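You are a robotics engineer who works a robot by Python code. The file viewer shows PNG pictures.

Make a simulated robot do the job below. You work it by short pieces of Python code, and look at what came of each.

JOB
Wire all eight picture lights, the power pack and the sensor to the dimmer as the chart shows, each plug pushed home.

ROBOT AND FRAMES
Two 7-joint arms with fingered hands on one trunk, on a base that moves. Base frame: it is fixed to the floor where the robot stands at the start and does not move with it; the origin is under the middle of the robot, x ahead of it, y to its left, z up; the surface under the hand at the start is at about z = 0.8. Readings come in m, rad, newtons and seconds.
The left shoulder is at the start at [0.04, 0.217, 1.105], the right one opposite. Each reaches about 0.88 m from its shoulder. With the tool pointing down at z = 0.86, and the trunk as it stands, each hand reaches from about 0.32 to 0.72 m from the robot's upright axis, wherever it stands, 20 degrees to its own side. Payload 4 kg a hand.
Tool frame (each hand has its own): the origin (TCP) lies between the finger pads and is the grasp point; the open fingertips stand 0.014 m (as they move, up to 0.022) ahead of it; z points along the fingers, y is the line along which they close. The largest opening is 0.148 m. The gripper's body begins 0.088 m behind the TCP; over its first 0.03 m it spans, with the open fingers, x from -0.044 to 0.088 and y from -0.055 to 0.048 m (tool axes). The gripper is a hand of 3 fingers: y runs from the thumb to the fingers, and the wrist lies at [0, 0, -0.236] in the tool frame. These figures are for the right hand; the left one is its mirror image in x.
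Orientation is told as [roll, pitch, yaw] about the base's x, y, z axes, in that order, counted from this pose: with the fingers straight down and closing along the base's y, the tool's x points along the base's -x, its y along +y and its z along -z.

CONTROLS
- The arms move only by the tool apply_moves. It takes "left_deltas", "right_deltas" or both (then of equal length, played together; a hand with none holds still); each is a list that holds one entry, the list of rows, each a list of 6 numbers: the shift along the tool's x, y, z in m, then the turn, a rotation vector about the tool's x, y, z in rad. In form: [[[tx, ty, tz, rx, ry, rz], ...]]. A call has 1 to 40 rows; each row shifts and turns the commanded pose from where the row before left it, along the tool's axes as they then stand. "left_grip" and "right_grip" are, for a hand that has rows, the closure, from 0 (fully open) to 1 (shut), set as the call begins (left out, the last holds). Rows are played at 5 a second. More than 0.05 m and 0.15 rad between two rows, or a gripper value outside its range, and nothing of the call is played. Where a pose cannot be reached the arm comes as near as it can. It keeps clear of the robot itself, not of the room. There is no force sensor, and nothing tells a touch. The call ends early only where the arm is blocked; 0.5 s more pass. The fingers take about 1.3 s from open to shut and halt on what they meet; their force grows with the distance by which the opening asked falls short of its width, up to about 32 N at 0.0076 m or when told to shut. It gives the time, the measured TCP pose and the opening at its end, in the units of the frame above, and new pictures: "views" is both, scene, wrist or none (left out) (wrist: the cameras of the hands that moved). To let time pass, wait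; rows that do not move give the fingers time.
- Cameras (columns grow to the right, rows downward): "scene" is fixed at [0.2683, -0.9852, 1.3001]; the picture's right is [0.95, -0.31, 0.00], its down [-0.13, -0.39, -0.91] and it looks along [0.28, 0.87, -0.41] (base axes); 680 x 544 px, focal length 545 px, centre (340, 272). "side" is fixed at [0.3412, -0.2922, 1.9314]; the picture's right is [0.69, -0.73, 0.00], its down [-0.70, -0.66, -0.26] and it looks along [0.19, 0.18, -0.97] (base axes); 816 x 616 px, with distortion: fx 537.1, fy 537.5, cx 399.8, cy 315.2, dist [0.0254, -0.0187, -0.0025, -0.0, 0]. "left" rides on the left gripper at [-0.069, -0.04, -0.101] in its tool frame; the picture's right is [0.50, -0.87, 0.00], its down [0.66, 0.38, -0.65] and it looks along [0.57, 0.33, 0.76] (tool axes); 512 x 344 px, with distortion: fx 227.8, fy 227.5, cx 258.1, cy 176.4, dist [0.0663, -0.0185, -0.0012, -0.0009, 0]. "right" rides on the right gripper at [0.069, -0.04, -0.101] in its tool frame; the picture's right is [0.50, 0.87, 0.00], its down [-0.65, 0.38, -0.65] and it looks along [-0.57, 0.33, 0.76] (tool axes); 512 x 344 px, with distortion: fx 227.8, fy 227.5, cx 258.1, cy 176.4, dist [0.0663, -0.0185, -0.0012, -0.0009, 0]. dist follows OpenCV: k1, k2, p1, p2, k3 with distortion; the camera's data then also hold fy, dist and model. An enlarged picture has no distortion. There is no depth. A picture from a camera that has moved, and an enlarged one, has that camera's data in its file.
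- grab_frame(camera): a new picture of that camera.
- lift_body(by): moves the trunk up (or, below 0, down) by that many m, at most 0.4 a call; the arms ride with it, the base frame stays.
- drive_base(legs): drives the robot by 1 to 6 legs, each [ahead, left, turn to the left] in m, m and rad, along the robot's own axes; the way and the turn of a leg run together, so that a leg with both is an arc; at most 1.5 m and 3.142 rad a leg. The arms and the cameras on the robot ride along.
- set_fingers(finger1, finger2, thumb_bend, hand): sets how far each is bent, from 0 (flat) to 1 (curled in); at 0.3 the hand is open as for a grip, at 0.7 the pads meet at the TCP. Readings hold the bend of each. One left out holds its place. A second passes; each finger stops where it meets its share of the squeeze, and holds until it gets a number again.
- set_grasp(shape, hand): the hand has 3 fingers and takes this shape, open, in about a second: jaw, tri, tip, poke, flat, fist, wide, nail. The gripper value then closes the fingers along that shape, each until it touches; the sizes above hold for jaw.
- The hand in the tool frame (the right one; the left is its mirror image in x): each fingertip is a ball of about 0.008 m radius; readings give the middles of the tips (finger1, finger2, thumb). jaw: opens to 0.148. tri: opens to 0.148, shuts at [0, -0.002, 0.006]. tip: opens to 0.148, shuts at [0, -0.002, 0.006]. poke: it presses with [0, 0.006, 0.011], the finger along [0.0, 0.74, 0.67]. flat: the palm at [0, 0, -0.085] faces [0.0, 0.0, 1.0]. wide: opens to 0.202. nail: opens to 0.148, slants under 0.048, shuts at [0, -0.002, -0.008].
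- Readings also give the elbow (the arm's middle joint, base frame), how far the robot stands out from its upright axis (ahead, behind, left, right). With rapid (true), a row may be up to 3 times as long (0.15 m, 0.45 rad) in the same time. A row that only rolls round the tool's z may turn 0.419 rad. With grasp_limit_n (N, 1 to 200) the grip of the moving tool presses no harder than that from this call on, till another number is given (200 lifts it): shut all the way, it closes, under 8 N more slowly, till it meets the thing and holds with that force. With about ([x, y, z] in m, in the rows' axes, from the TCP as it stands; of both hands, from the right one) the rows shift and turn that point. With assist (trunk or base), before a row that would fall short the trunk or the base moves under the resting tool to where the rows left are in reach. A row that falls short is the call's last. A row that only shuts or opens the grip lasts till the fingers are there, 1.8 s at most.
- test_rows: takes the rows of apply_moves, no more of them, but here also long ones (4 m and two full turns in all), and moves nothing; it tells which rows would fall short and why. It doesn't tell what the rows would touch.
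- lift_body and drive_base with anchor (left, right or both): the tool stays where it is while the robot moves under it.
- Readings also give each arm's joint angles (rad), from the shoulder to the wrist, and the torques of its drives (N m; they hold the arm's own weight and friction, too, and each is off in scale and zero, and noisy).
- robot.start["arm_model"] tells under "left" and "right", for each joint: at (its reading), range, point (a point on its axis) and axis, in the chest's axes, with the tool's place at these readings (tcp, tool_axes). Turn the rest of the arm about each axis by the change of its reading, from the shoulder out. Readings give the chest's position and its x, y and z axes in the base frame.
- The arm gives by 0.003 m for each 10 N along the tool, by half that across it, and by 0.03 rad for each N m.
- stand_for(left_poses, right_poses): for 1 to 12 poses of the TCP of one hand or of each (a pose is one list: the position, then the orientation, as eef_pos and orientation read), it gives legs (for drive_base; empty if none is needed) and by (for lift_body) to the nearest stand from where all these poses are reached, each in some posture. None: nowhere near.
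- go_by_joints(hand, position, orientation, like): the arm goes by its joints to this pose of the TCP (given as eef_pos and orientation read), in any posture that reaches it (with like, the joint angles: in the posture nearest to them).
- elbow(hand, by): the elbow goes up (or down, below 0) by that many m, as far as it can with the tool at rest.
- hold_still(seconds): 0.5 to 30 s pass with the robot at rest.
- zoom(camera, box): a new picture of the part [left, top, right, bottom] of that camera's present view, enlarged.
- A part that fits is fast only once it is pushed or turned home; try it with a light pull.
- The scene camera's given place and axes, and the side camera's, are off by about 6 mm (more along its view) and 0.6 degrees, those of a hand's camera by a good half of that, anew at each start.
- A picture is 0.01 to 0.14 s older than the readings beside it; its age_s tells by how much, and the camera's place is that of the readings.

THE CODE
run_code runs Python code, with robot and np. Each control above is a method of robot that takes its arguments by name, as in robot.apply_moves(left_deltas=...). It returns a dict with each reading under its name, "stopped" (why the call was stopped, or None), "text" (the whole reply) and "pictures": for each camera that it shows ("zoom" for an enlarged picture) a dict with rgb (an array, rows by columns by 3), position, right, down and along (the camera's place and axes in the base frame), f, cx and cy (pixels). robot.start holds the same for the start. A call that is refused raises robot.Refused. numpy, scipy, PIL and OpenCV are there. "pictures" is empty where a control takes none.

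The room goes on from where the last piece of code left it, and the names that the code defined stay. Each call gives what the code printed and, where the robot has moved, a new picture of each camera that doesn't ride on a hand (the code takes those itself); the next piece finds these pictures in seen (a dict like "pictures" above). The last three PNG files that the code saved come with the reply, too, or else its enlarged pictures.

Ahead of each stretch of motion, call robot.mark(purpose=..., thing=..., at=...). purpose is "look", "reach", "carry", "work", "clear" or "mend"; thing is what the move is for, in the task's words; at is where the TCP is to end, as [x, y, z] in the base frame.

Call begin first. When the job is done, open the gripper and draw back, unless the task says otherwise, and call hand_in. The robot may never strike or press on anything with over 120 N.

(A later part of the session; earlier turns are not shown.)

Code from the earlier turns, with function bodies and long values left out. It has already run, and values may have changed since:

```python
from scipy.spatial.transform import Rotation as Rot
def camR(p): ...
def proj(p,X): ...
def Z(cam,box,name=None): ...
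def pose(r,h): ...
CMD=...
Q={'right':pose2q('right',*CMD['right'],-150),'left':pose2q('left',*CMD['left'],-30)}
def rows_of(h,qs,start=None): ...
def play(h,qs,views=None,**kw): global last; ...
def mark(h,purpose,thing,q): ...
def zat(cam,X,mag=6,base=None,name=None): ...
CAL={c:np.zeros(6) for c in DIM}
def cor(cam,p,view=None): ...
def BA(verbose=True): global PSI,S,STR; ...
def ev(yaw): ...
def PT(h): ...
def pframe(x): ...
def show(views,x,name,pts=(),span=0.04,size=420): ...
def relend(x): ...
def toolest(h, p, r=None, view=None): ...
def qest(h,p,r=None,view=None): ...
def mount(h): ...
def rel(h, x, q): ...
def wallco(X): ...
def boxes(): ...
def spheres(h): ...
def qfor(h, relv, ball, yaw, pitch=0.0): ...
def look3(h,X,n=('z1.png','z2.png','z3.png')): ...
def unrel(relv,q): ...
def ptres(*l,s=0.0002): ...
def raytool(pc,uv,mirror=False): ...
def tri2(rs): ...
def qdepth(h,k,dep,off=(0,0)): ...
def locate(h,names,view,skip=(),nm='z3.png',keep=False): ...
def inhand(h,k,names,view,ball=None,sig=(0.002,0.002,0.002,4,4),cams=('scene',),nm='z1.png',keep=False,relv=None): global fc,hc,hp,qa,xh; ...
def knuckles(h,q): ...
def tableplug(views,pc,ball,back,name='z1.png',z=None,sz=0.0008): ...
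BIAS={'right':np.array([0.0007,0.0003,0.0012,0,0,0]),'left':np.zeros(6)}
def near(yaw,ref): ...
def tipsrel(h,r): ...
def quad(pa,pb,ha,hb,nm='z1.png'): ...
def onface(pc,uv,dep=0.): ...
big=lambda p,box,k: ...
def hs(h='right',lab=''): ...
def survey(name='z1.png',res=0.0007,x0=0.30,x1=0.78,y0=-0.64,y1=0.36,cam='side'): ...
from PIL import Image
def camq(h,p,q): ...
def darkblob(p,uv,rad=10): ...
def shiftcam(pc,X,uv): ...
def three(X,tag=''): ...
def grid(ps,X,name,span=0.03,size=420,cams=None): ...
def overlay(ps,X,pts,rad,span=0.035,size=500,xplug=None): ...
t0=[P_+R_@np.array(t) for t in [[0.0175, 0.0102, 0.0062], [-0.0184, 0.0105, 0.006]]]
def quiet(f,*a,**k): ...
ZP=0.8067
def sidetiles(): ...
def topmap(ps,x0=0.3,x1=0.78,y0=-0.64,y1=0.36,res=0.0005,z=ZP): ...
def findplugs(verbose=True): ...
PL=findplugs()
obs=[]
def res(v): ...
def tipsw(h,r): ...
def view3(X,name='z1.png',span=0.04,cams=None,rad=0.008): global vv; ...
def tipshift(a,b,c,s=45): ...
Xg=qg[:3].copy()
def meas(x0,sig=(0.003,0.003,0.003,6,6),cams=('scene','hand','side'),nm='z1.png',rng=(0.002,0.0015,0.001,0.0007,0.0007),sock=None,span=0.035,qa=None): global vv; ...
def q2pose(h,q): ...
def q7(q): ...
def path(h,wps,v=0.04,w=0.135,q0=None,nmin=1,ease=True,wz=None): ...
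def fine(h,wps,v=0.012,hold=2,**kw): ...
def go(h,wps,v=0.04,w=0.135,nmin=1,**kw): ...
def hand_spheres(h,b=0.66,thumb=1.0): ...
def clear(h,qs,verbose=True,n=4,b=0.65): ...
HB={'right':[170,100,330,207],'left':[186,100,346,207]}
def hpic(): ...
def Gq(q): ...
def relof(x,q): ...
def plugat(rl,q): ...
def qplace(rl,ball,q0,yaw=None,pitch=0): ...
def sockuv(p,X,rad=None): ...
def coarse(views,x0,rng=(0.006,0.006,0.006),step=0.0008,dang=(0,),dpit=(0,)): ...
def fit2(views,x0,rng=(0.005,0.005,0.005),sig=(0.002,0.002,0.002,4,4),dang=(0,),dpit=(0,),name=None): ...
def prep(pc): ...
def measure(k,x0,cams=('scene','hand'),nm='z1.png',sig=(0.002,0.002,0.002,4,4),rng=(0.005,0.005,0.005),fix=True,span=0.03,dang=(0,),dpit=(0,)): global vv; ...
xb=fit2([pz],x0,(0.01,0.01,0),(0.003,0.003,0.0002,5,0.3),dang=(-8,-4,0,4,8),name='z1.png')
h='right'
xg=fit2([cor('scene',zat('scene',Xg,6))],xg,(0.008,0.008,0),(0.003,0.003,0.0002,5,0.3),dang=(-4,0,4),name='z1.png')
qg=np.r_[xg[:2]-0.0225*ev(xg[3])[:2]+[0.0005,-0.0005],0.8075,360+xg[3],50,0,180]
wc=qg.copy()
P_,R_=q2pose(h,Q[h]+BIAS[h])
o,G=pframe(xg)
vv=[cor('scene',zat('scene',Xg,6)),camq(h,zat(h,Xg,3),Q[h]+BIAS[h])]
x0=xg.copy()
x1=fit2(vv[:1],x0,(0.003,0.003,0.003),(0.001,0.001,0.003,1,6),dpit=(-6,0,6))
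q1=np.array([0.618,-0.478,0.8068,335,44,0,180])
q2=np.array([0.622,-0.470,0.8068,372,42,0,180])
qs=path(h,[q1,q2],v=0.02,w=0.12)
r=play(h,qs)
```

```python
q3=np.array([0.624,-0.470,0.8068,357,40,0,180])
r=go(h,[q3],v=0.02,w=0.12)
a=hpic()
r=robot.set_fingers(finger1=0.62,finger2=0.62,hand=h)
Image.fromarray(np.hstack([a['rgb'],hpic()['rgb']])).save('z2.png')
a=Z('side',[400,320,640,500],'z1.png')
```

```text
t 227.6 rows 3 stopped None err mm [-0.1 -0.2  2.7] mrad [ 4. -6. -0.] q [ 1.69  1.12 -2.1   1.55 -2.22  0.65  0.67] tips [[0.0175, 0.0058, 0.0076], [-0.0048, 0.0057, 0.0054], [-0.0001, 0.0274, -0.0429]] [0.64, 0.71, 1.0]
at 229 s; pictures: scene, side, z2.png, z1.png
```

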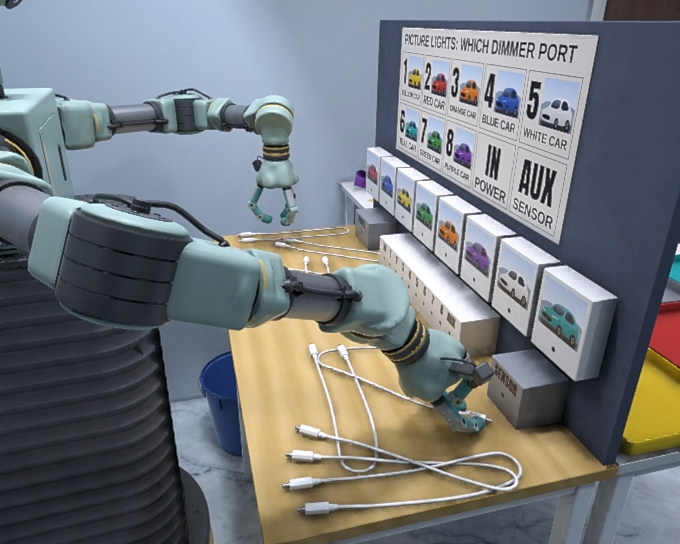

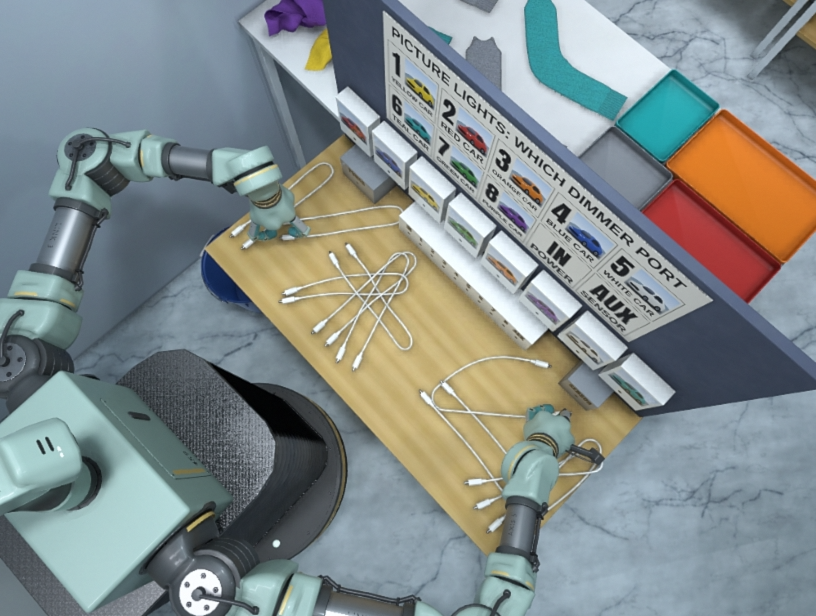

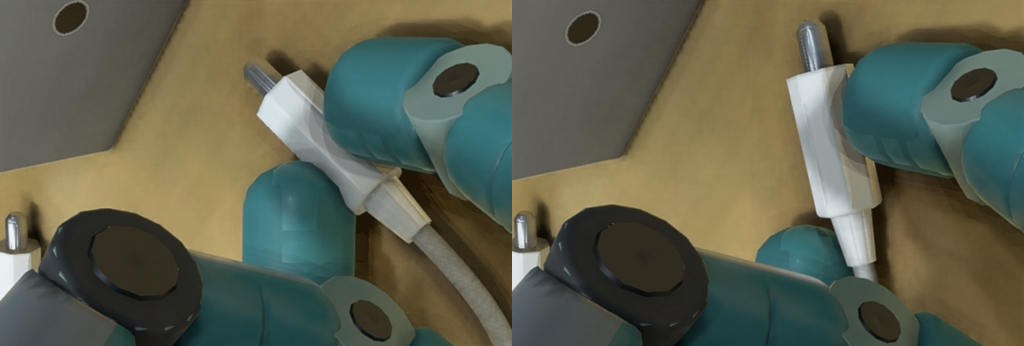

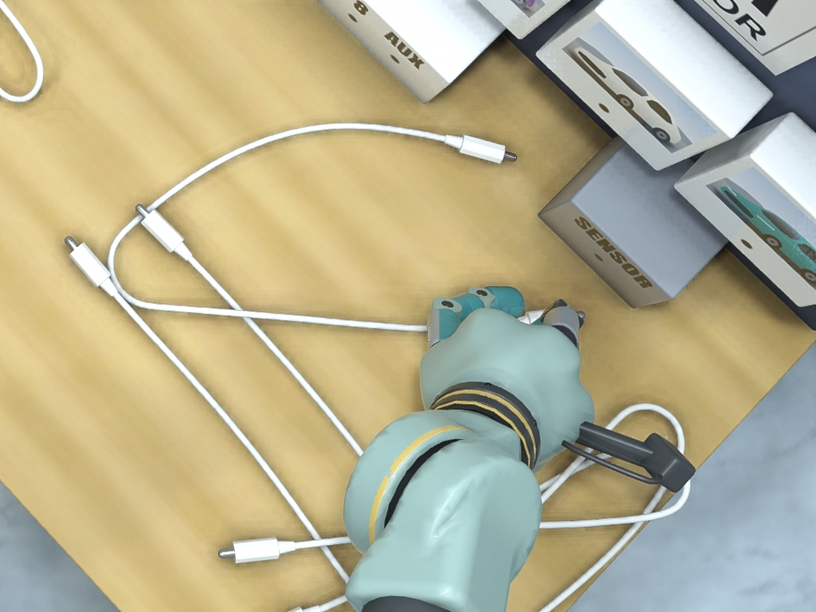

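```python
def plugframe(F,yaw,pitch=0,roll=0):
    return np.array(F,float),Rot.from_euler('ZYX',[yaw,-pitch,roll],degrees=True).as_matrix()
def handover_q(face,yaw,ra=-50,rb=52,sA=0.008,sB=0.0215,dzA=0.003):
    d=ev(yaw); l=ev(yaw+90); up=np.array([0,0,1.])
    a=np.radians(ra); upA=np.cos(a)*up-np.sin(a)*l; yA=np.cos(a)*l+np.sin(a)*up
    qa=np.r_[face-sA*d+dzA*upA+0.0115*yA,yaw+90,ra,0,0]
    qb=np.r_[face-sB*d,yaw+360,40,rb,180]
    return qa,qb
for face,yaw,ra,rb in (((0.58,0.0,0.98),0,-50,52),((0.58,0.0,0.98),0,-30,72),((0.58,-0.15,0.98),0,-40,62),((0.58,0.12,0.98),0,-40,62)):
    qa,qb=handover_q(np.array(face),yaw,ra,rb)
    upR=Q['right']+[0,0,0.12,0,0,0,0]; preB=qb.copy(); preB[:3]+=[-0.05,-0.08,0.03]
    pa=path('left',[qa],v=0.05,w=0.2); pb=path('right',[upR,preB,qb],v=0.05,w=0.2)
    n=max(len(pa),len(pb)); pa=np.vstack([pa]+[pa[-1:]]*(n-len(pa))); pb=np.vstack([pb]+[pb[-1:]]*(n-len(pb)))
    t=robot.test_rows(left_deltas=[rows_of('left',pa)],right_deltas=[rows_of('right',pb)]); print(face,ra,rb,n,t['text'][:700],'\n')
```

```text
(0.58, 0.0, 0.98) -50 52 14 every row is in reach
left fingertips at the last pose, as now bent (base frame): [[0.592, 0.025, 0.981], [0.552, 0.025, 0.981], [0.572, 0.002, 1.008]]
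right fingertips at the last pose, as now bent (base frame): [[0.56, -0.009, 0.969], [0.554, 0.013, 0.995], [0.514, -0.016, 0.995]] 

(0.58, 0.0, 0.98) -30 72 14 every row is in reach
left fingertips at the last pose, as now bent (base frame): [[0.592, 0.024, 0.989], [0.552, 0.024, 0.989], [0.572, -0.007, 1.007]]
right fingertips at the last pose, as now bent (base frame): [[0.56, -0.004, 0.967], [0.554, 0.007, 0.999], [0.514, -0.02, 0.989]] 

(0.58, -0.15, 0.98) -40 62 14 every row is in reach
left fingertips at the last pose, as now bent (base frame): [[0.592, -0.125, 0.985], [0.552, -0.125, 0.985], [0.572, -0.153, 1.008]]
right fingertips at the last pose, as now bent (base frame): [[0.56, -0.157, 0.968], [0.554, -0.14, 0.997], [0.514, -0.169, 0.992]] 

(0.58, 0.12, 0.98) -40 62 16 right hand would fall short: row 14, 15, 16 (row 14: joint 5 at its end (1 is at the shoulder); short by 0.035 m and 0.0 rad; another posture of the arm reaches the last pose; with assist the robot looks for a place from which the rows are in reach)
left fingertips at the last pose, as now bent (base frame): [[0.592, 0.145, 0.984], [0.552, 0.145, 0.984], [0.572, 0.117, 1.008]]
right fingertips at the last pose, as now bent (base frame): [[0.56, 0.113, 0.968], [0.554, 0.13, 0.997], [0.514, 0.102, 0.992]]
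at 229 s; pictures: scene, side
```

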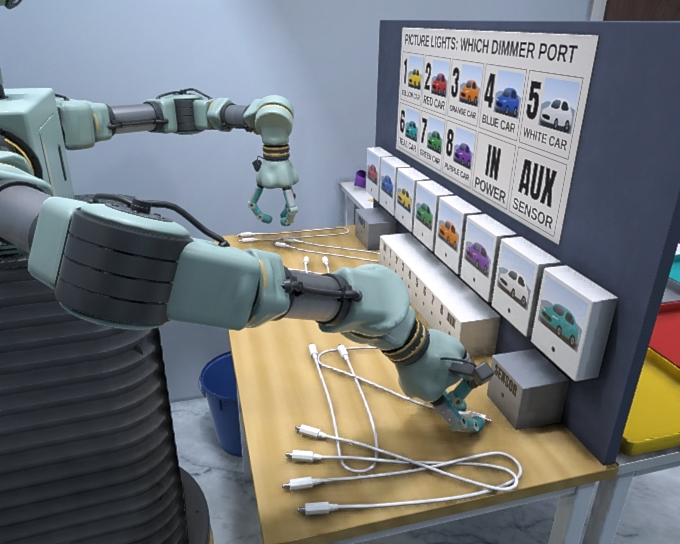

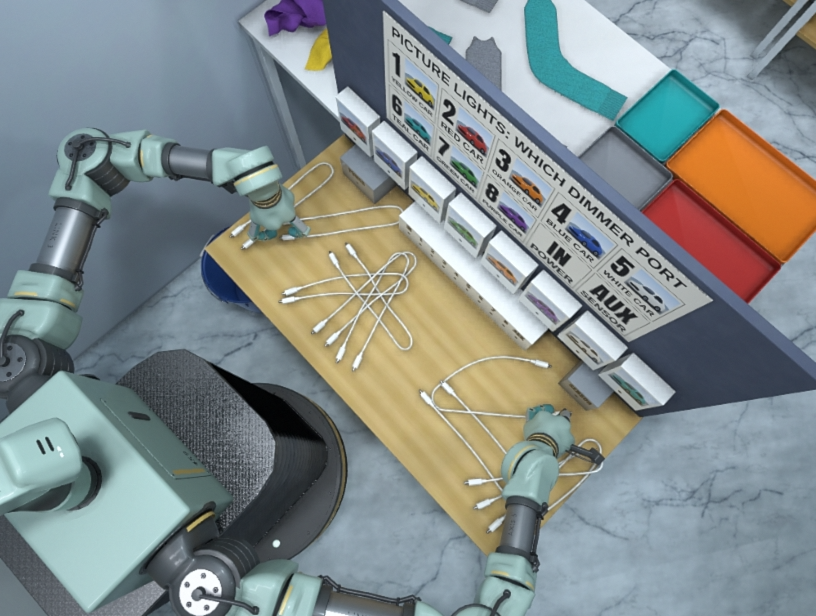

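```python
LOG2=[]
def play2(ql=None,qr=None,quietly=False,**kw):
    global r
    d={k:np.array(v) for k,v in (('left',ql),('right',qr)) if v is not None}
    n=max(len(v) for v in d.values())
    d={k:np.vstack([v]+[v[-1:]]*(n-len(v))) for k,v in d.items()}
    for i in range(0,n,40):
        r=robot.apply_moves(**{k+'_deltas':[rows_of(k,v[i:i+40])] for k,v in d.items()},**(kw if i==0 else {}))
        if r['stopped']: print('STOPPED',r['stopped'],r['text'][:600]); return r
        for k,v in d.items(): Q[k]=q7(v[i:i+40][-1]).copy(); CMD[k]=q2pose(k,Q[k])
    if not quietly:
        for k in d:
            P_,R_=pose(r,k); print(k,'t',round(r['time_s'],1),'rows',n,'err',np.round((P_-CMD[k][0])*1000,1),np.round(Rot.from_matrix(CMD[k][1].T@R_).as_rotvec()*1000),'q',np.round(r[k+'_joint angles'],2),r[k+'_bend'])
    return r
def test2(ql=None,qr=None):
    d={k:np.array(v) for k,v in (('left',ql),('right',qr)) if v is not None}
    n=max(len(v) for v in d.values()); d={k:np.vstack([v]+[v[-1:]]*(n-len(v))) for k,v in d.items()}
    if n>40: idx=np.unique(np.linspace(0,n-1,40).round().astype(int)); d={k:v[idx] for k,v in d.items()}
    t=robot.test_rows(**{k+'_deltas':[rows_of(k,v)] for k,v in d.items()})['text']
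    return ' | '.join(l for l in t.split('\n') if 'fingertips' not in l)
print(list(S))
for k in S:
    qs_=np.r_[S[k]-0.016*ev(PSI),360+PSI,40,0,180]; a=Q['right']+[-0.05,0,0.15,0,0,0,0]; b=qs_+[-0.08,0,0.05,0,0,0,0]
    print(k,np.round(S[k],4),test2(qr=path('right',[a,b,qs_],v=0.06,w=0.2))[:170])
```

```text
['IN', '1', '2', '3', '4', '5', '6', '7', '8', 'AUX', 'red', 'blue', 'yellow', 'green', 'orange', 'purple', 'white', 'teal', 'power', 'sensor']
IN [0.6994 0.0204 0.8306] every row is in reach
1 [ 0.6975 -0.0155  0.8306] every row is in reach
2 [ 0.6956 -0.0514  0.8306] every row is in reach
3 [ 0.6937 -0.0873  0.8306] every row is in reach
4 [ 0.6918 -0.1232  0.8306] every row is in reach
5 [ 0.69   -0.1591  0.8306] every row is in reach
6 [ 0.6881 -0.195   0.8306] every row is in reach
7 [ 0.6862 -0.2309  0.8306] every row is in reach
8 [ 0.6843 -0.2668  0.8306] every row is in reach
AUX [ 0.6824 -0.3027  0.8306] every row is in reach
red [0.7461 0.2236 0.9224] right hand would fall short: row 14, 15, 16, 17 (row 14: the arm would meet the other arm; short by 0.047 m and 0.0 rad; no clear posture reaches the last pose from here;
blue [0.7406 0.1188 0.9224] every row is in reach
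yellow [0.7351 0.0141 0.9224] every row is in reach
green [ 0.7296 -0.0906  0.9224] every row is in reach
orange [ 0.7241 -0.1954  0.9224] every row is in reach
purple [ 0.7187 -0.3001  0.9224] every row is in reach
white [ 0.7132 -0.4049  0.9224] every row is in reach
teal [ 0.7077 -0.5096  0.9224] every row is in reach
power [0.7081 0.1878 0.8306] right hand would fall short: row 14, 15, 16, 17 (row 14: the arm would meet the other arm; short by 0.004 m and 0.0 rad; no clear posture reaches the last pose from here;
sensor [ 0.6737 -0.4703  0.8306] every row is in reach
at 229 s; pictures: scene, side
```

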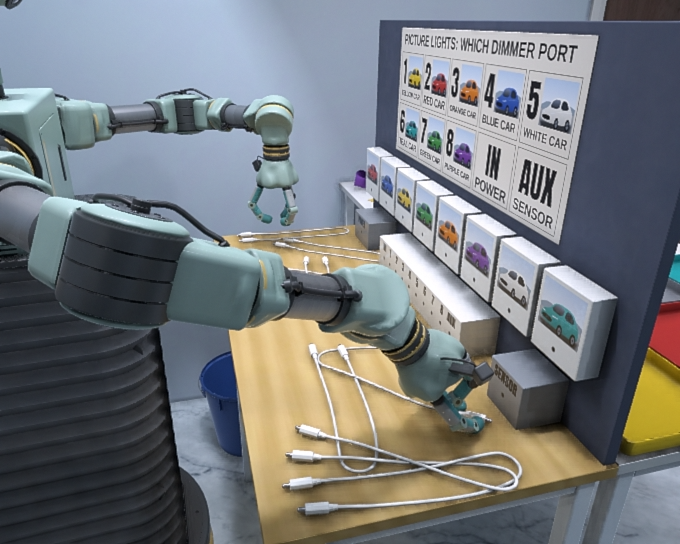

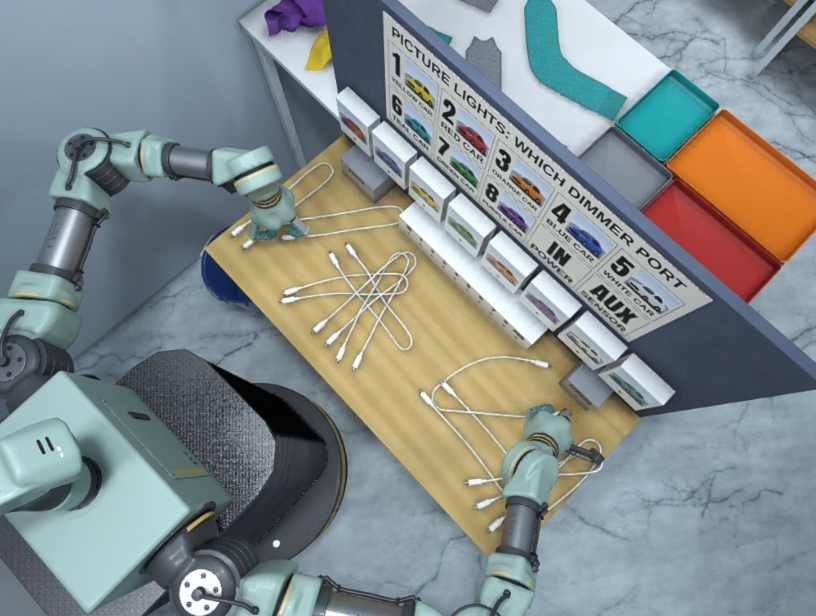

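```python
BIAS['left']=np.array([-0.0033,0.0007,0.002,0,0,0,0])
Rc=camR(obs[0][0]); print(Rc@BIAS['left'][:3])
CAL0=CAL['left'].copy(); CAL['left']=CAL0.copy(); CAL['left'][3:]-=Rc@BIAS['left'][:3]; print(CAL['left'])
h='left'
pw=camq(h,robot.zoom(camera=h,box=[130,80,390,255])['pictures']['zoom'],Q[h]+BIAS[h])
P_,R_=q2pose(h,Q[h]+BIAS[h]); tw=[P_+R_@np.array(t) for t in r['left_fingertips']]
Image.fromarray(np.hstack(overlay([pw],np.mean(tw,0),tw,0.008,span=0.045,size=600)+overlay([cor('scene',zat('scene',tw[0],6))],np.mean(tw,0),tw,0.008,span=0.045,size=600))).save('z2.png')
mark(h,'reach','plug of the power cable',Q[h])
r=robot.set_grasp(shape='jaw',hand=h)
XB=np.array([0.522,0.228,ZP])
pz=camq(h,zat(h,XB,2),Q[h]+BIAS[h]); pd=cor('side',zat('side',XB,6))
xb2=fit2([pz],xb,(0.006,0.006,0),(0.003,0.003,0.0002,5,0.3),dang=(-4,0,4))
xb1=fit2([pz],PL[0],(0.008,0.008,0),(0.003,0.003,0.0002,5,0.3),dang=(-4,0,4))
show([pz,pd],xb1,'z1.png',span=0.07,size=600)
```

```text
[-0.0029  0.     -0.0026]
[-0.0021  0.0082 -0.005  -0.0028  0.0035 -0.0046]
plug [0.4998 0.2292 0.8067] yaw 138.2 pitch 0.0 sd [0.5 0.5 0.2 1.1 0.3] n [(67, 0.0)]
plug [0.525  0.256  0.8067] yaw 143.8 pitch -0.0 sd [0.5 0.5 0.2 1.1 0.3] n [(71, 0.17)]
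at 230 s; pictures: scene, side, z2.png, z1.png
```

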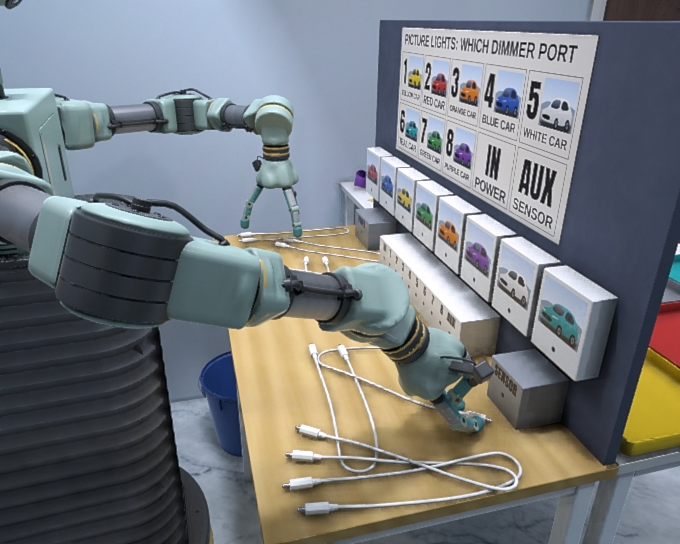

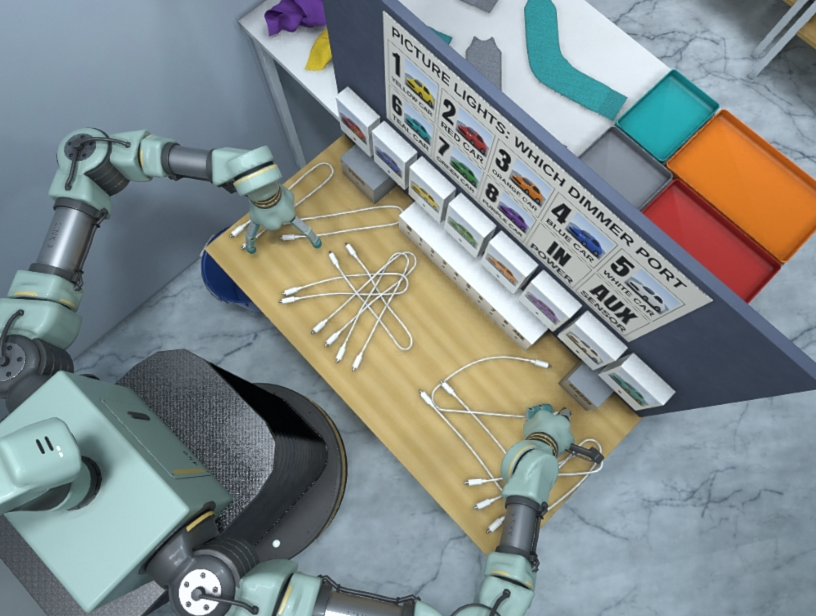

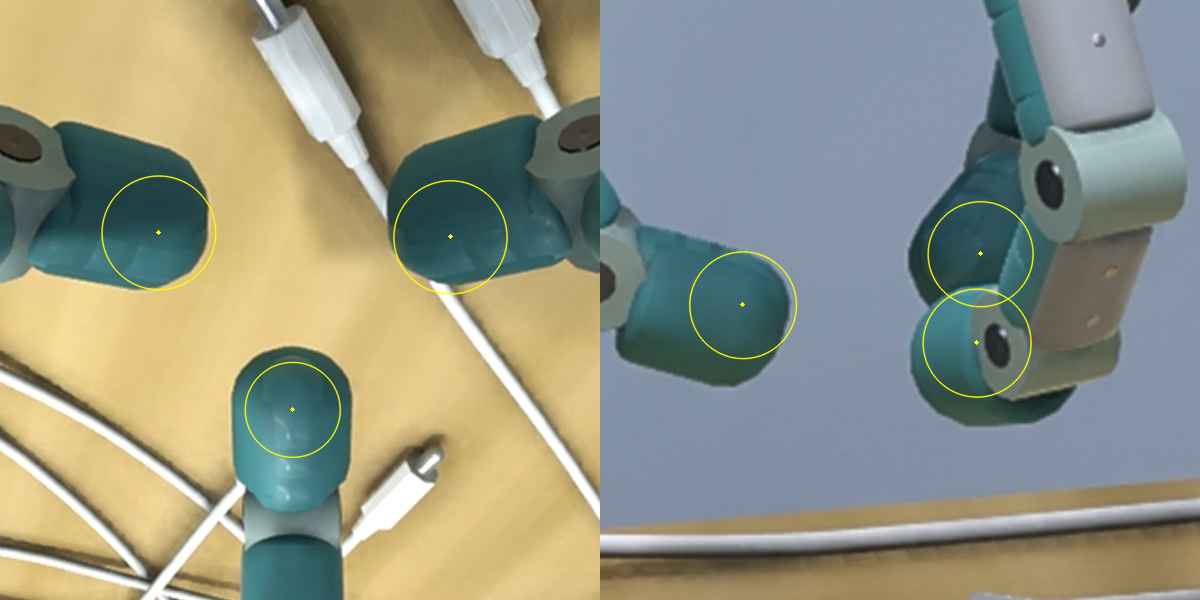

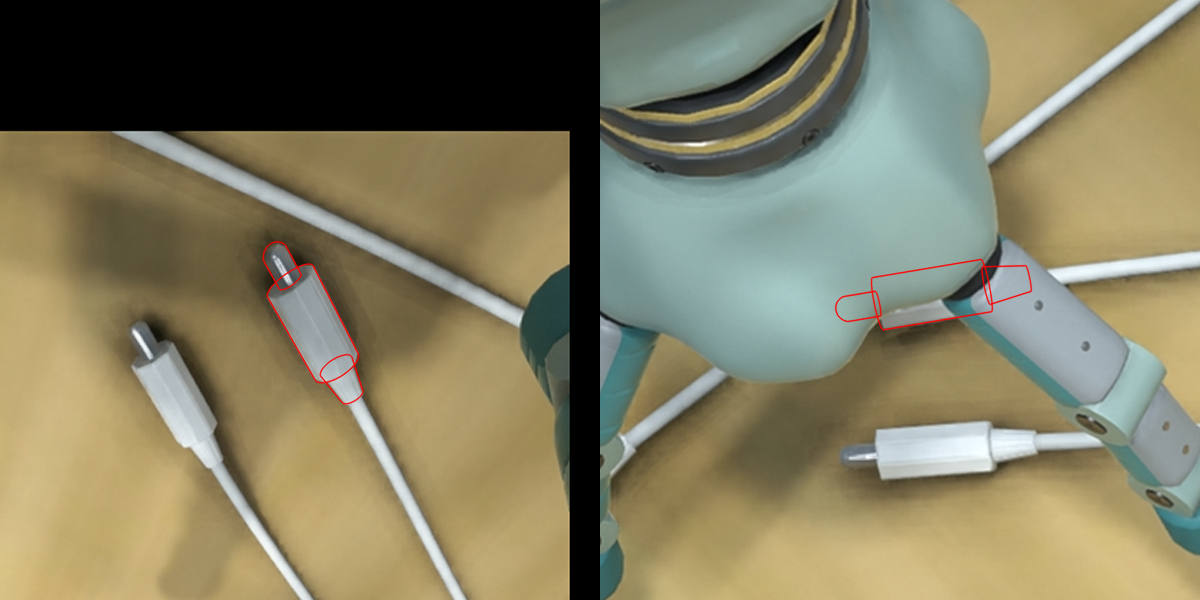

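```python
SA=0.011
def qpick(x,z=0.805,sA=None):
    sA=SA if sA is None else sA
    yaw=near(x[3]+90,170); return np.r_[(x[:3]-(0.0068+sA)*ev(x[3])+0.0116*ev(yaw)-BIAS['left'][:3])[:2],z,yaw,0,0,0]
qg=qpick(xb2); q1=qg.copy(); q1[2]=0.826
HO=np.array([0.58,0.04,0.98])
qa,qb=handover_q(HO,0,-45,54)
stand=qb.copy(); stand[:3]+=[-0.05,-0.2,0.04]; stand[5]=35
pr=path('right',[Q['right']+[-0.005,0,0.04,0,0,0,0],Q['right']+[-0.04,0.03,0.14,0,0,10,0],stand],v=0.04,w=0.14)
pl=path('left',[q1],v=0.04,nmin=len(pr))
print(test2(pl,pr)); clear('right',pr)
mark('left','reach','plug of the power cable',qg)
r=play2(pl,pr,left_grip=0.87,grasp_limit_n=200)
print(r['left_fingertips'])
def lookA(x,rng=(0.004,0.004,0),nm='z1.png',z=None,**k):
    pz=camq('left',zat('left',x[:3]-0.02*ev(x[3]),3),Q['left']+BIAS['left'])
    y=fit2([pz],x,rng,(0.003,0.003,0.0002,4,0.3),name=nm,**k); print('moved',np.round((y-x)*[1000,1000,1000,1,1],1)); return y
x=lookA(xb2)
```

```text
every row is in reach
clear [('f10', 'table', 22), ('f20', 'table', 22), ('f11', 'table', 31), ('f21', 'table', 31)]
left t 233.9 rows 13 err [-0.5  0.7  1.3] [ 4.  2. -3.] q [ 1.44  0.71 -1.47  1.72 -2.31  1.94  1.21] [0.65, 0.65, 0.65]
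right t 233.9 rows 13 err [ 0.9 -0.5  1.6] [ 4.  1. -1.] q [ 2.04  1.05 -1.87  2.31 -2.24  0.96  1.47] [0.62, 0.62, 1.0]
[[-0.0147, 0.0091, 0.0055], [0.015, 0.0087, 0.0061], [0.0, -0.0183, 0.0061]]
plug [0.4984 0.2295 0.8067] yaw 138.6 pitch 0.0 sd [0.4 0.5 0.2 1.1 0.3] n [(67, 0.0)]
moved [-1.5  0.3 -0.   0.4  0. ]
at 234 s; pictures: scene, side, z1.png
```

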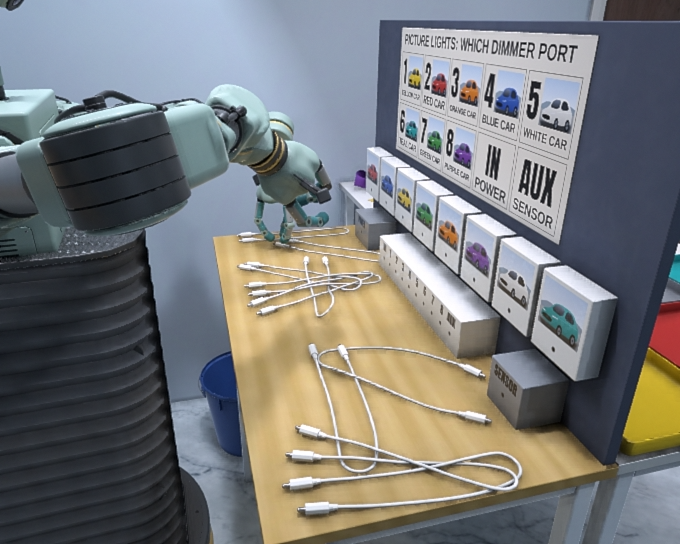

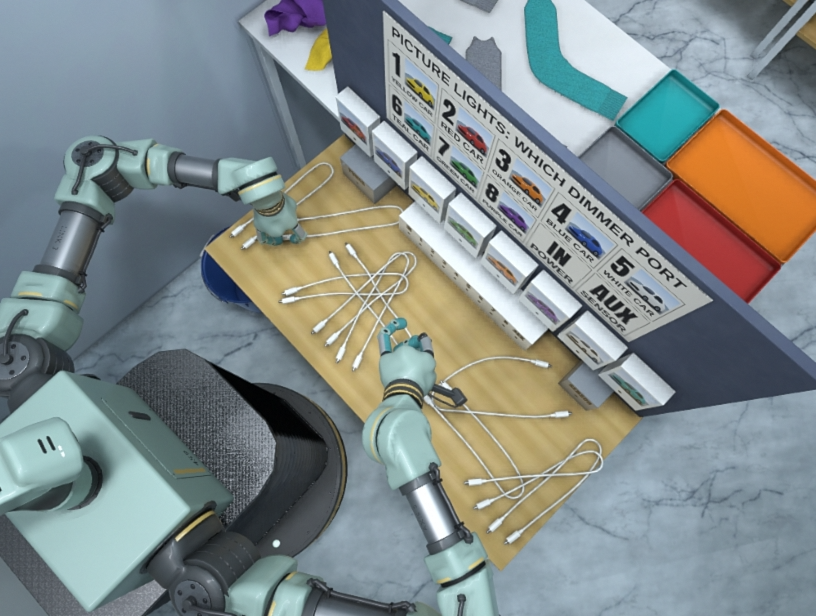

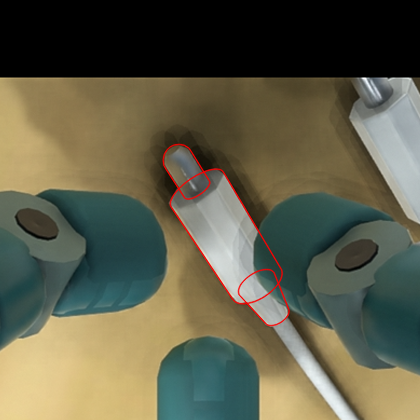

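```python
h='left'
qg=qpick(x,0.8074)
qs=path(h,[qg],v=0.01); r=play2(ql=np.vstack([qs,qs[-1:]])); print(r['left_joint torques'][:3])
r=play2(ql=[qg],left_grip=1.0,grasp_limit_n=10); print(r['left_fingertips'],r['left_joint torques'][:3])
HB['left']=[190,110,330,204]
pics=[hpic()]
mark(h,'carry','plug of the power cable',qa)
r=play2(ql=[qg+[0,0,0.006,0,0,0,0],qg+[0,0,0.015,0,0,0,0]]); print(r['left_fingertips'])
pics.append(hpic()); Image.fromarray(np.hstack([p['rgb'] for p in pics])).save('z1.png')
a=zat('scene',qg[:3]+[0,0,0.015],6,name='z2.png')
```

```text
left t 234.6 rows 3 err [0.6 2.  2.4] [4. 2. 2.] q [ 1.4   0.71 -1.48  1.72 -2.33  1.91  1.23] [0.65, 0.65, 0.65]
[25.55, -0.25, 8.16]
left t 235.6 rows 1 err [0.4 2.1 2.5] [4. 2. 2.] q [ 1.4   0.71 -1.48  1.72 -2.33  1.91  1.23] [0.67, 0.69, 0.66]
[[-0.012, 0.0079, 0.005], [0.0101, 0.0075, 0.0036], [0.0002, -0.0144, 0.0056]] [25.54, -0.71, 8.16]
left t 236.8 rows 2 err [0.5 2.  1.8] [4. 2. 2.] q [ 1.43  0.72 -1.47  1.73 -2.31  1.94  1.22] [0.7, 0.7, 0.66]
[[-0.0085, 0.007, 0.003], [0.0078, 0.0072, 0.0041], [-0.0003, -0.013, 0.0052]]
at 237 s; pictures: scene, side, z1.png, z2.png
```

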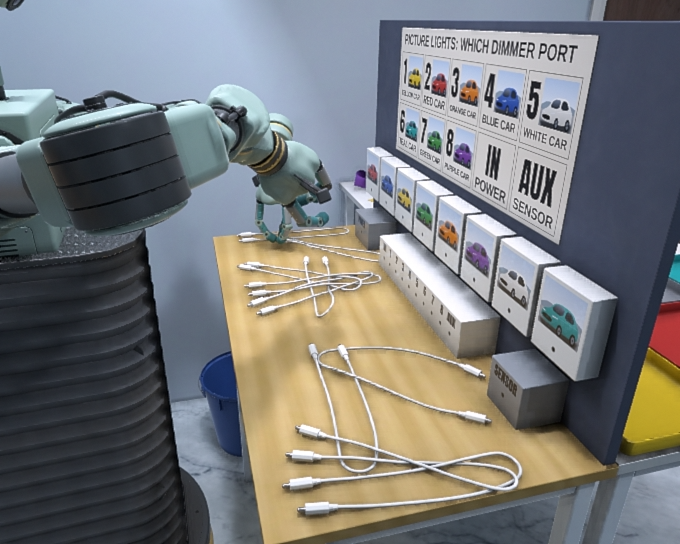

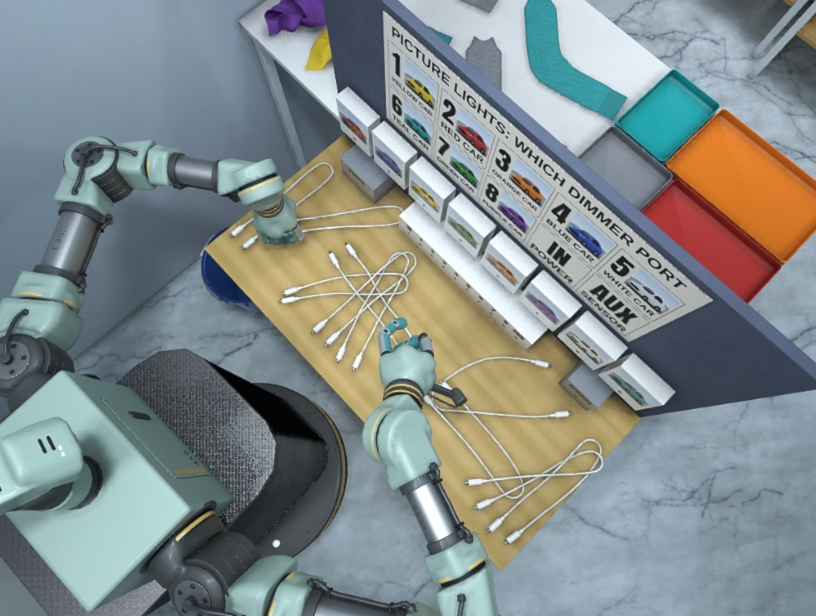

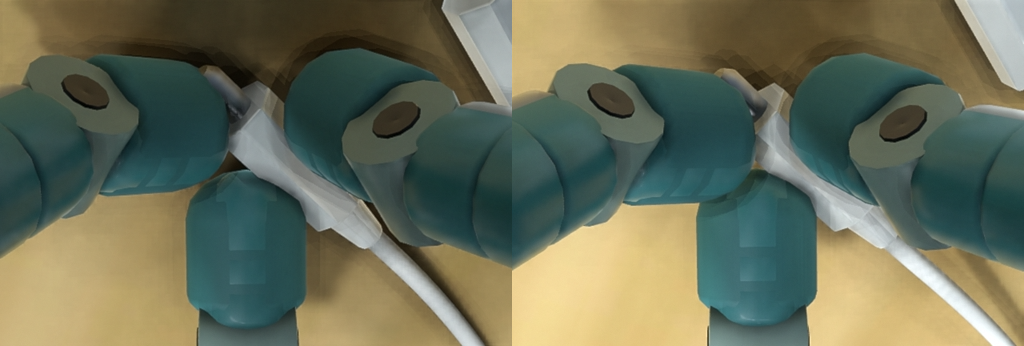

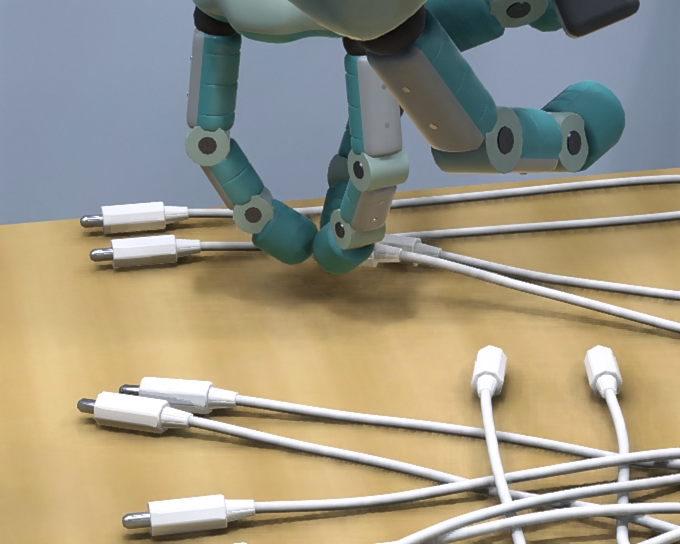

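```python
w1=Q[h].copy(); w1[:3]=[0.49,0.21,0.93]; w1[3]-=5
w2=Q[h].copy(); w2[:3]=[0.50,0.17,1.04]; w2[3]=160
qs=path(h,[w1,w2],v=0.035,w=0.12); print(test2(ql=qs))
r=play2(ql=qs,grasp_limit_n=6); print(r['left_fingertips'])
pics.append(hpic()); Image.fromarray(np.hstack([p['rgb'] for p in pics])).save('z1.png')
```

```text
every row is in reach
left t 240.1 rows 14 err [1.7 1.  2.8] [-1.  1. -2.] q [ 1.98  0.57 -1.62  1.58 -1.98  2.15 -0.06] [0.7, 0.7, 0.7]
[[-0.0061, 0.0051, 0.0061], [0.0064, 0.0035, 0.0066], [0.0, -0.0056, 0.0064]]
at 240 s; pictures: scene, side, z1.png
```

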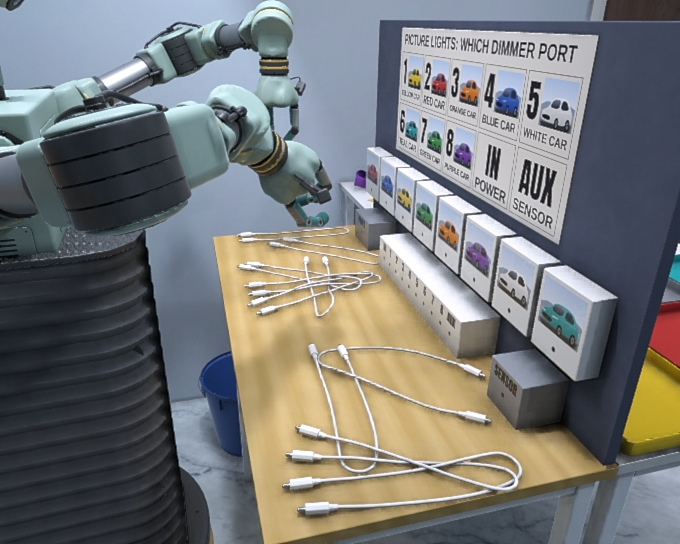

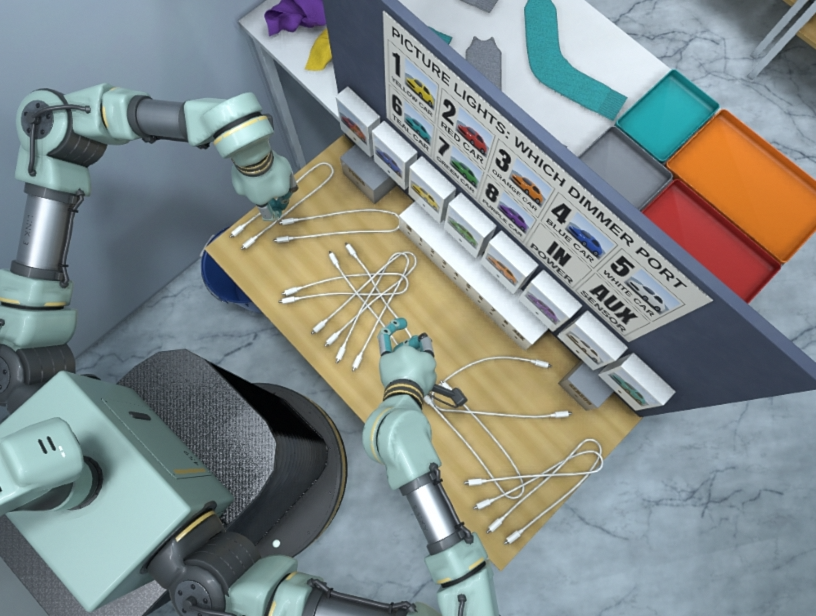

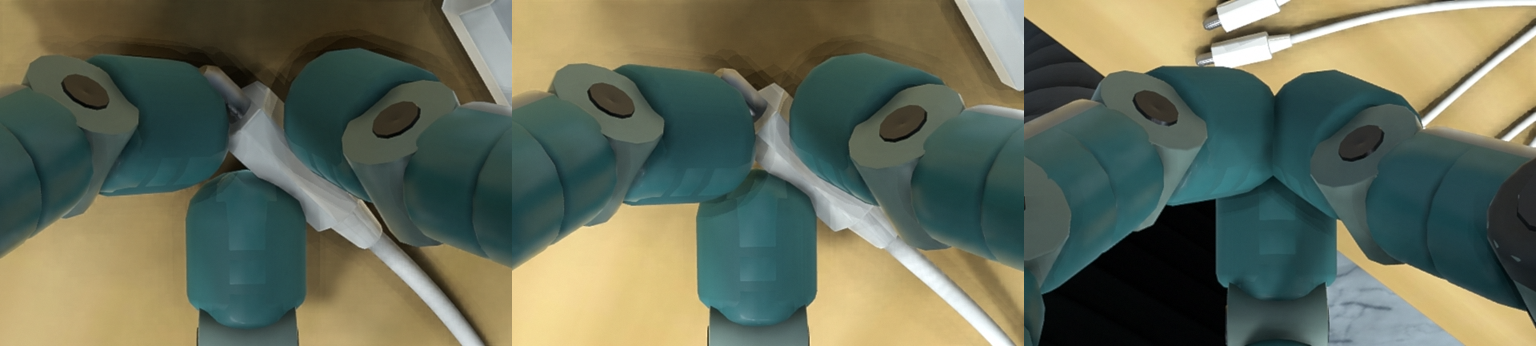

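```python
mark('left','mend','plug of the power cable',Q['left'])
r=robot.set_grasp(shape='nail',hand='left')
def plugs(verbose=True):
    P=[x for x in quiet(findplugs) if 0.33<x[0]<0.72]
    if verbose:
        for i,x in enumerate(P): print(i,np.round(x[:2],4),round(x[3],1))
    return P
PL=plugs()
```

```text
0 [0.4262 0.3109] 176.9
1 [0.4242 0.2712] 176.8
2 [0.524  0.2563] 144.3
3 [0.4864 0.2336] 141.8
4 [0.4727 0.2273] -122.2
5 [0.4134 0.1295] 153.0
6 [0.5539 0.1254] 71.9
7 [0.3969 0.1215] 144.1
8 [0.5927 0.1144] 79.5
9 [0.3971 0.0199] 177.6
10 [ 0.3979 -0.0198] 178.7
11 [ 0.3895 -0.0629] -158.1
12 [ 0.4003 -0.0998] -161.8
13 [ 0.3424 -0.3722] -60.9
14 [ 0.6932 -0.3971] -62.1
15 [ 0.3932 -0.4222] 139.0
16 [ 0.3701 -0.4668] 155.9
17 [ 0.6457 -0.4888] -39.9
18 [ 0.3549 -0.5146] 172.6
19 [ 0.3633 -0.5529] 167.5
at 241 s; pictures: scene, side, z1.png
```

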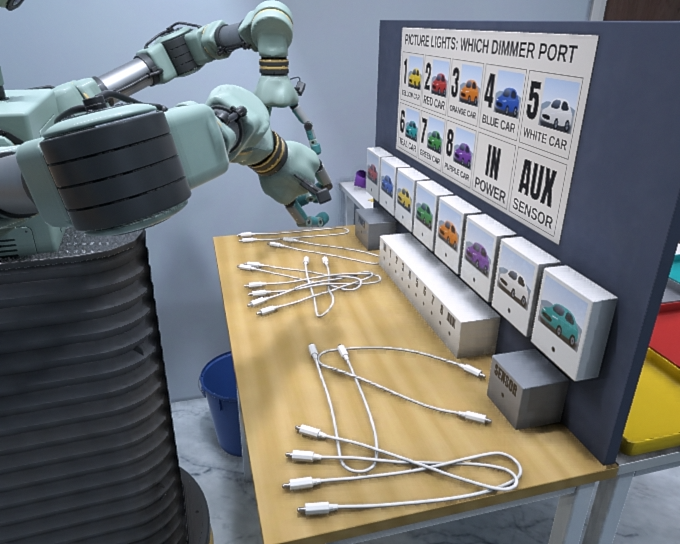

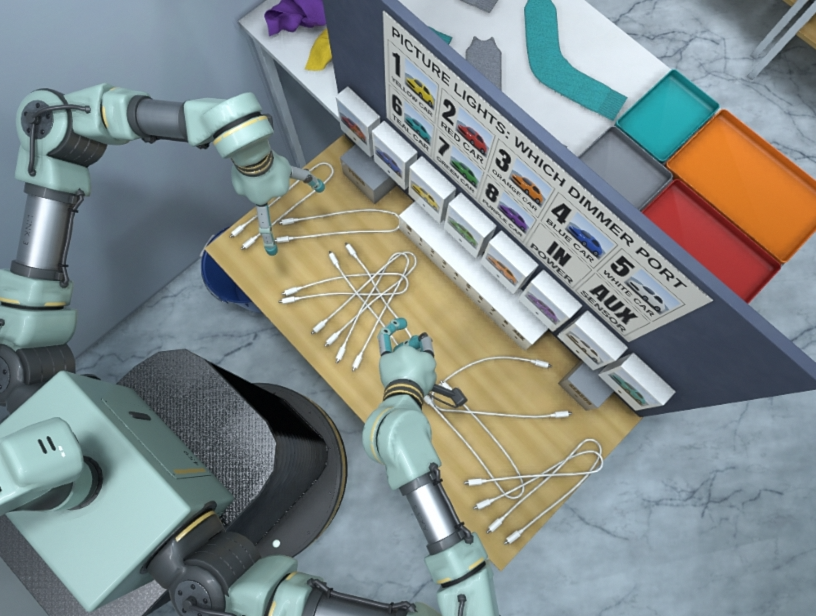

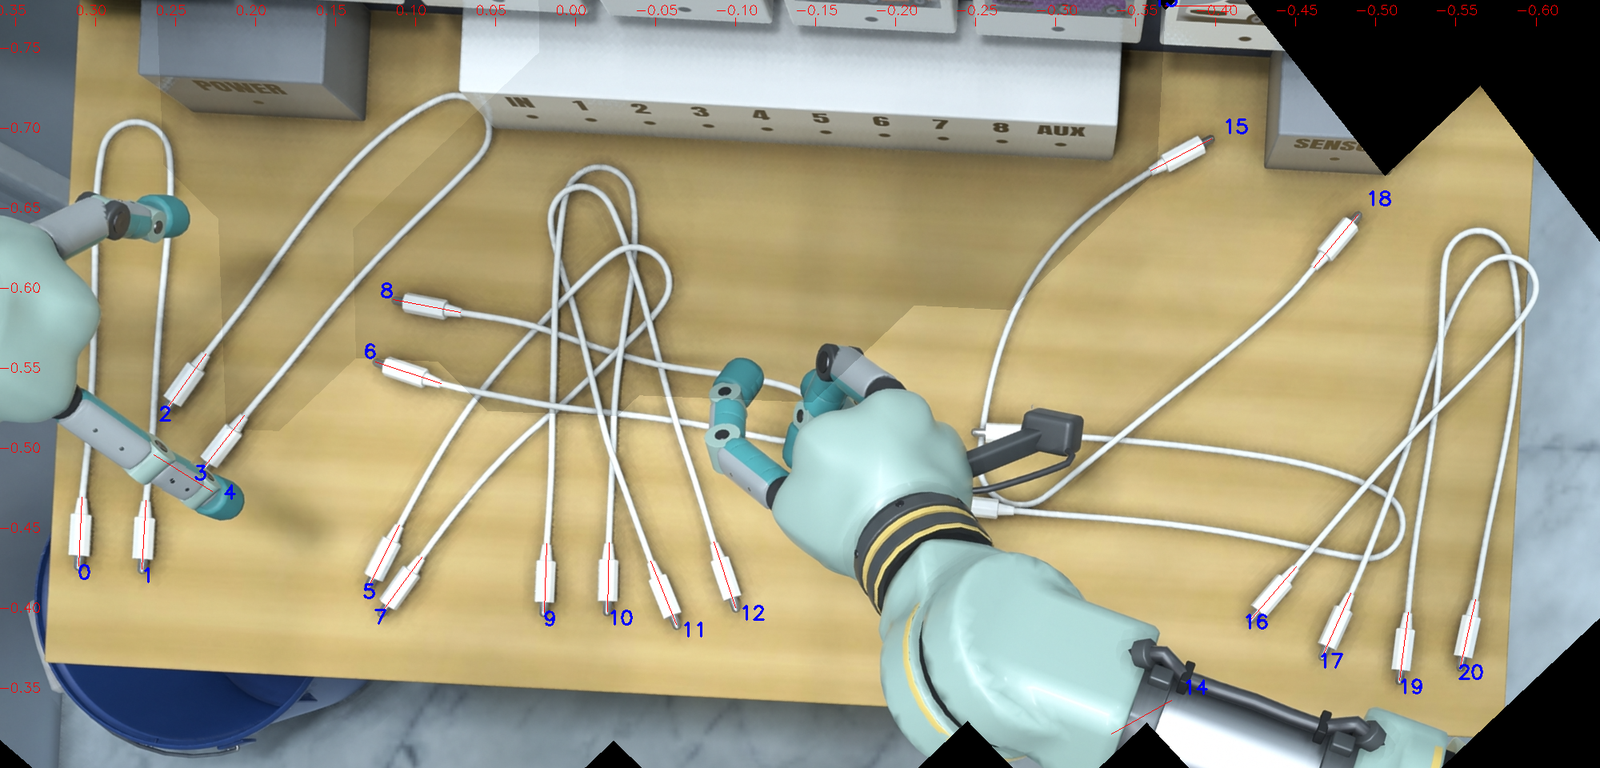

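```python
h='left'; x=PL[0].copy()
qg=qpick(x,0.799,sA=0.012); q1=qg.copy(); q1[2]=0.815
w=qg.copy(); w[2]=0.86; w[3]-=8
qs=path(h,[w,q1],v=0.04,w=0.14); print(test2(ql=qs))
mark(h,'reach','plug of the power cable',qg)
r=play2(ql=qs,left_grip=0.81,grasp_limit_n=5); print(r['left_fingertips'])
x=lookA(x)
qg=qpick(x,0.799,sA=0.012)
for z in (0.7985,0.7965,0.7945):
    q=qg.copy(); q[2]=z
    qs=path(h,[q],v=0.01); r=play2(ql=np.vstack([qs,qs[-1:]]),quietly=True); p=hpic()
    y=quiet(fit2,[camq(h,p,q+BIAS[h])],x,(0.003,0.003,0),(0.003,0.003,0.0002,0.3,0.3))
    print(z,r['left_joint torques'][:3],r['left_eef_pos'],np.round(proj(camq(h,p,q+BIAS[h]),y[:3]),1))
    if z==0.7985: t0=r['left_joint torques'][0]
    if r['left_joint torques'][0]<t0-1.2: break
Image.fromarray(p['rgb']).save('z2.png'); a=zat('scene',qg[:3]+[0,0,0.012],6,name='z3.png')
```

```text
every row is in reach
left t 244.9 rows 15 err [-1.2  2.3  1.3] [-1. -4. -1.] q [ 1.35  1.02 -1.42  1.95 -2.31  1.92  1.82] [0.67, 0.68, 0.56]
[[-0.0198, 0.0112, -0.0085], [0.0187, 0.0106, -0.0086], [0.0005, -0.0223, -0.0078]]
plug [0.4264 0.3108 0.8067] yaw 176.9 pitch -0.0 sd [0.5 0.4 0.2 1.  0.3] n [(78, 0.02)]
moved [ 0.2 -0.1  0.  -0.   0. ]
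0.7985 [21.07, 0.7, 7.95] [0.4482, 0.3068, 0.8068] [219.3  78. ]
0.7965 [20.79, 0.32, 7.98] [0.4491, 0.3052, 0.8045] [218.5  82.7]
0.7945 [20.8, 1.19, 7.9] [0.449, 0.3069, 0.803] [216.6  89.2]
at 247 s; pictures: scene, side, z1.png, z2.png, z3.png
```

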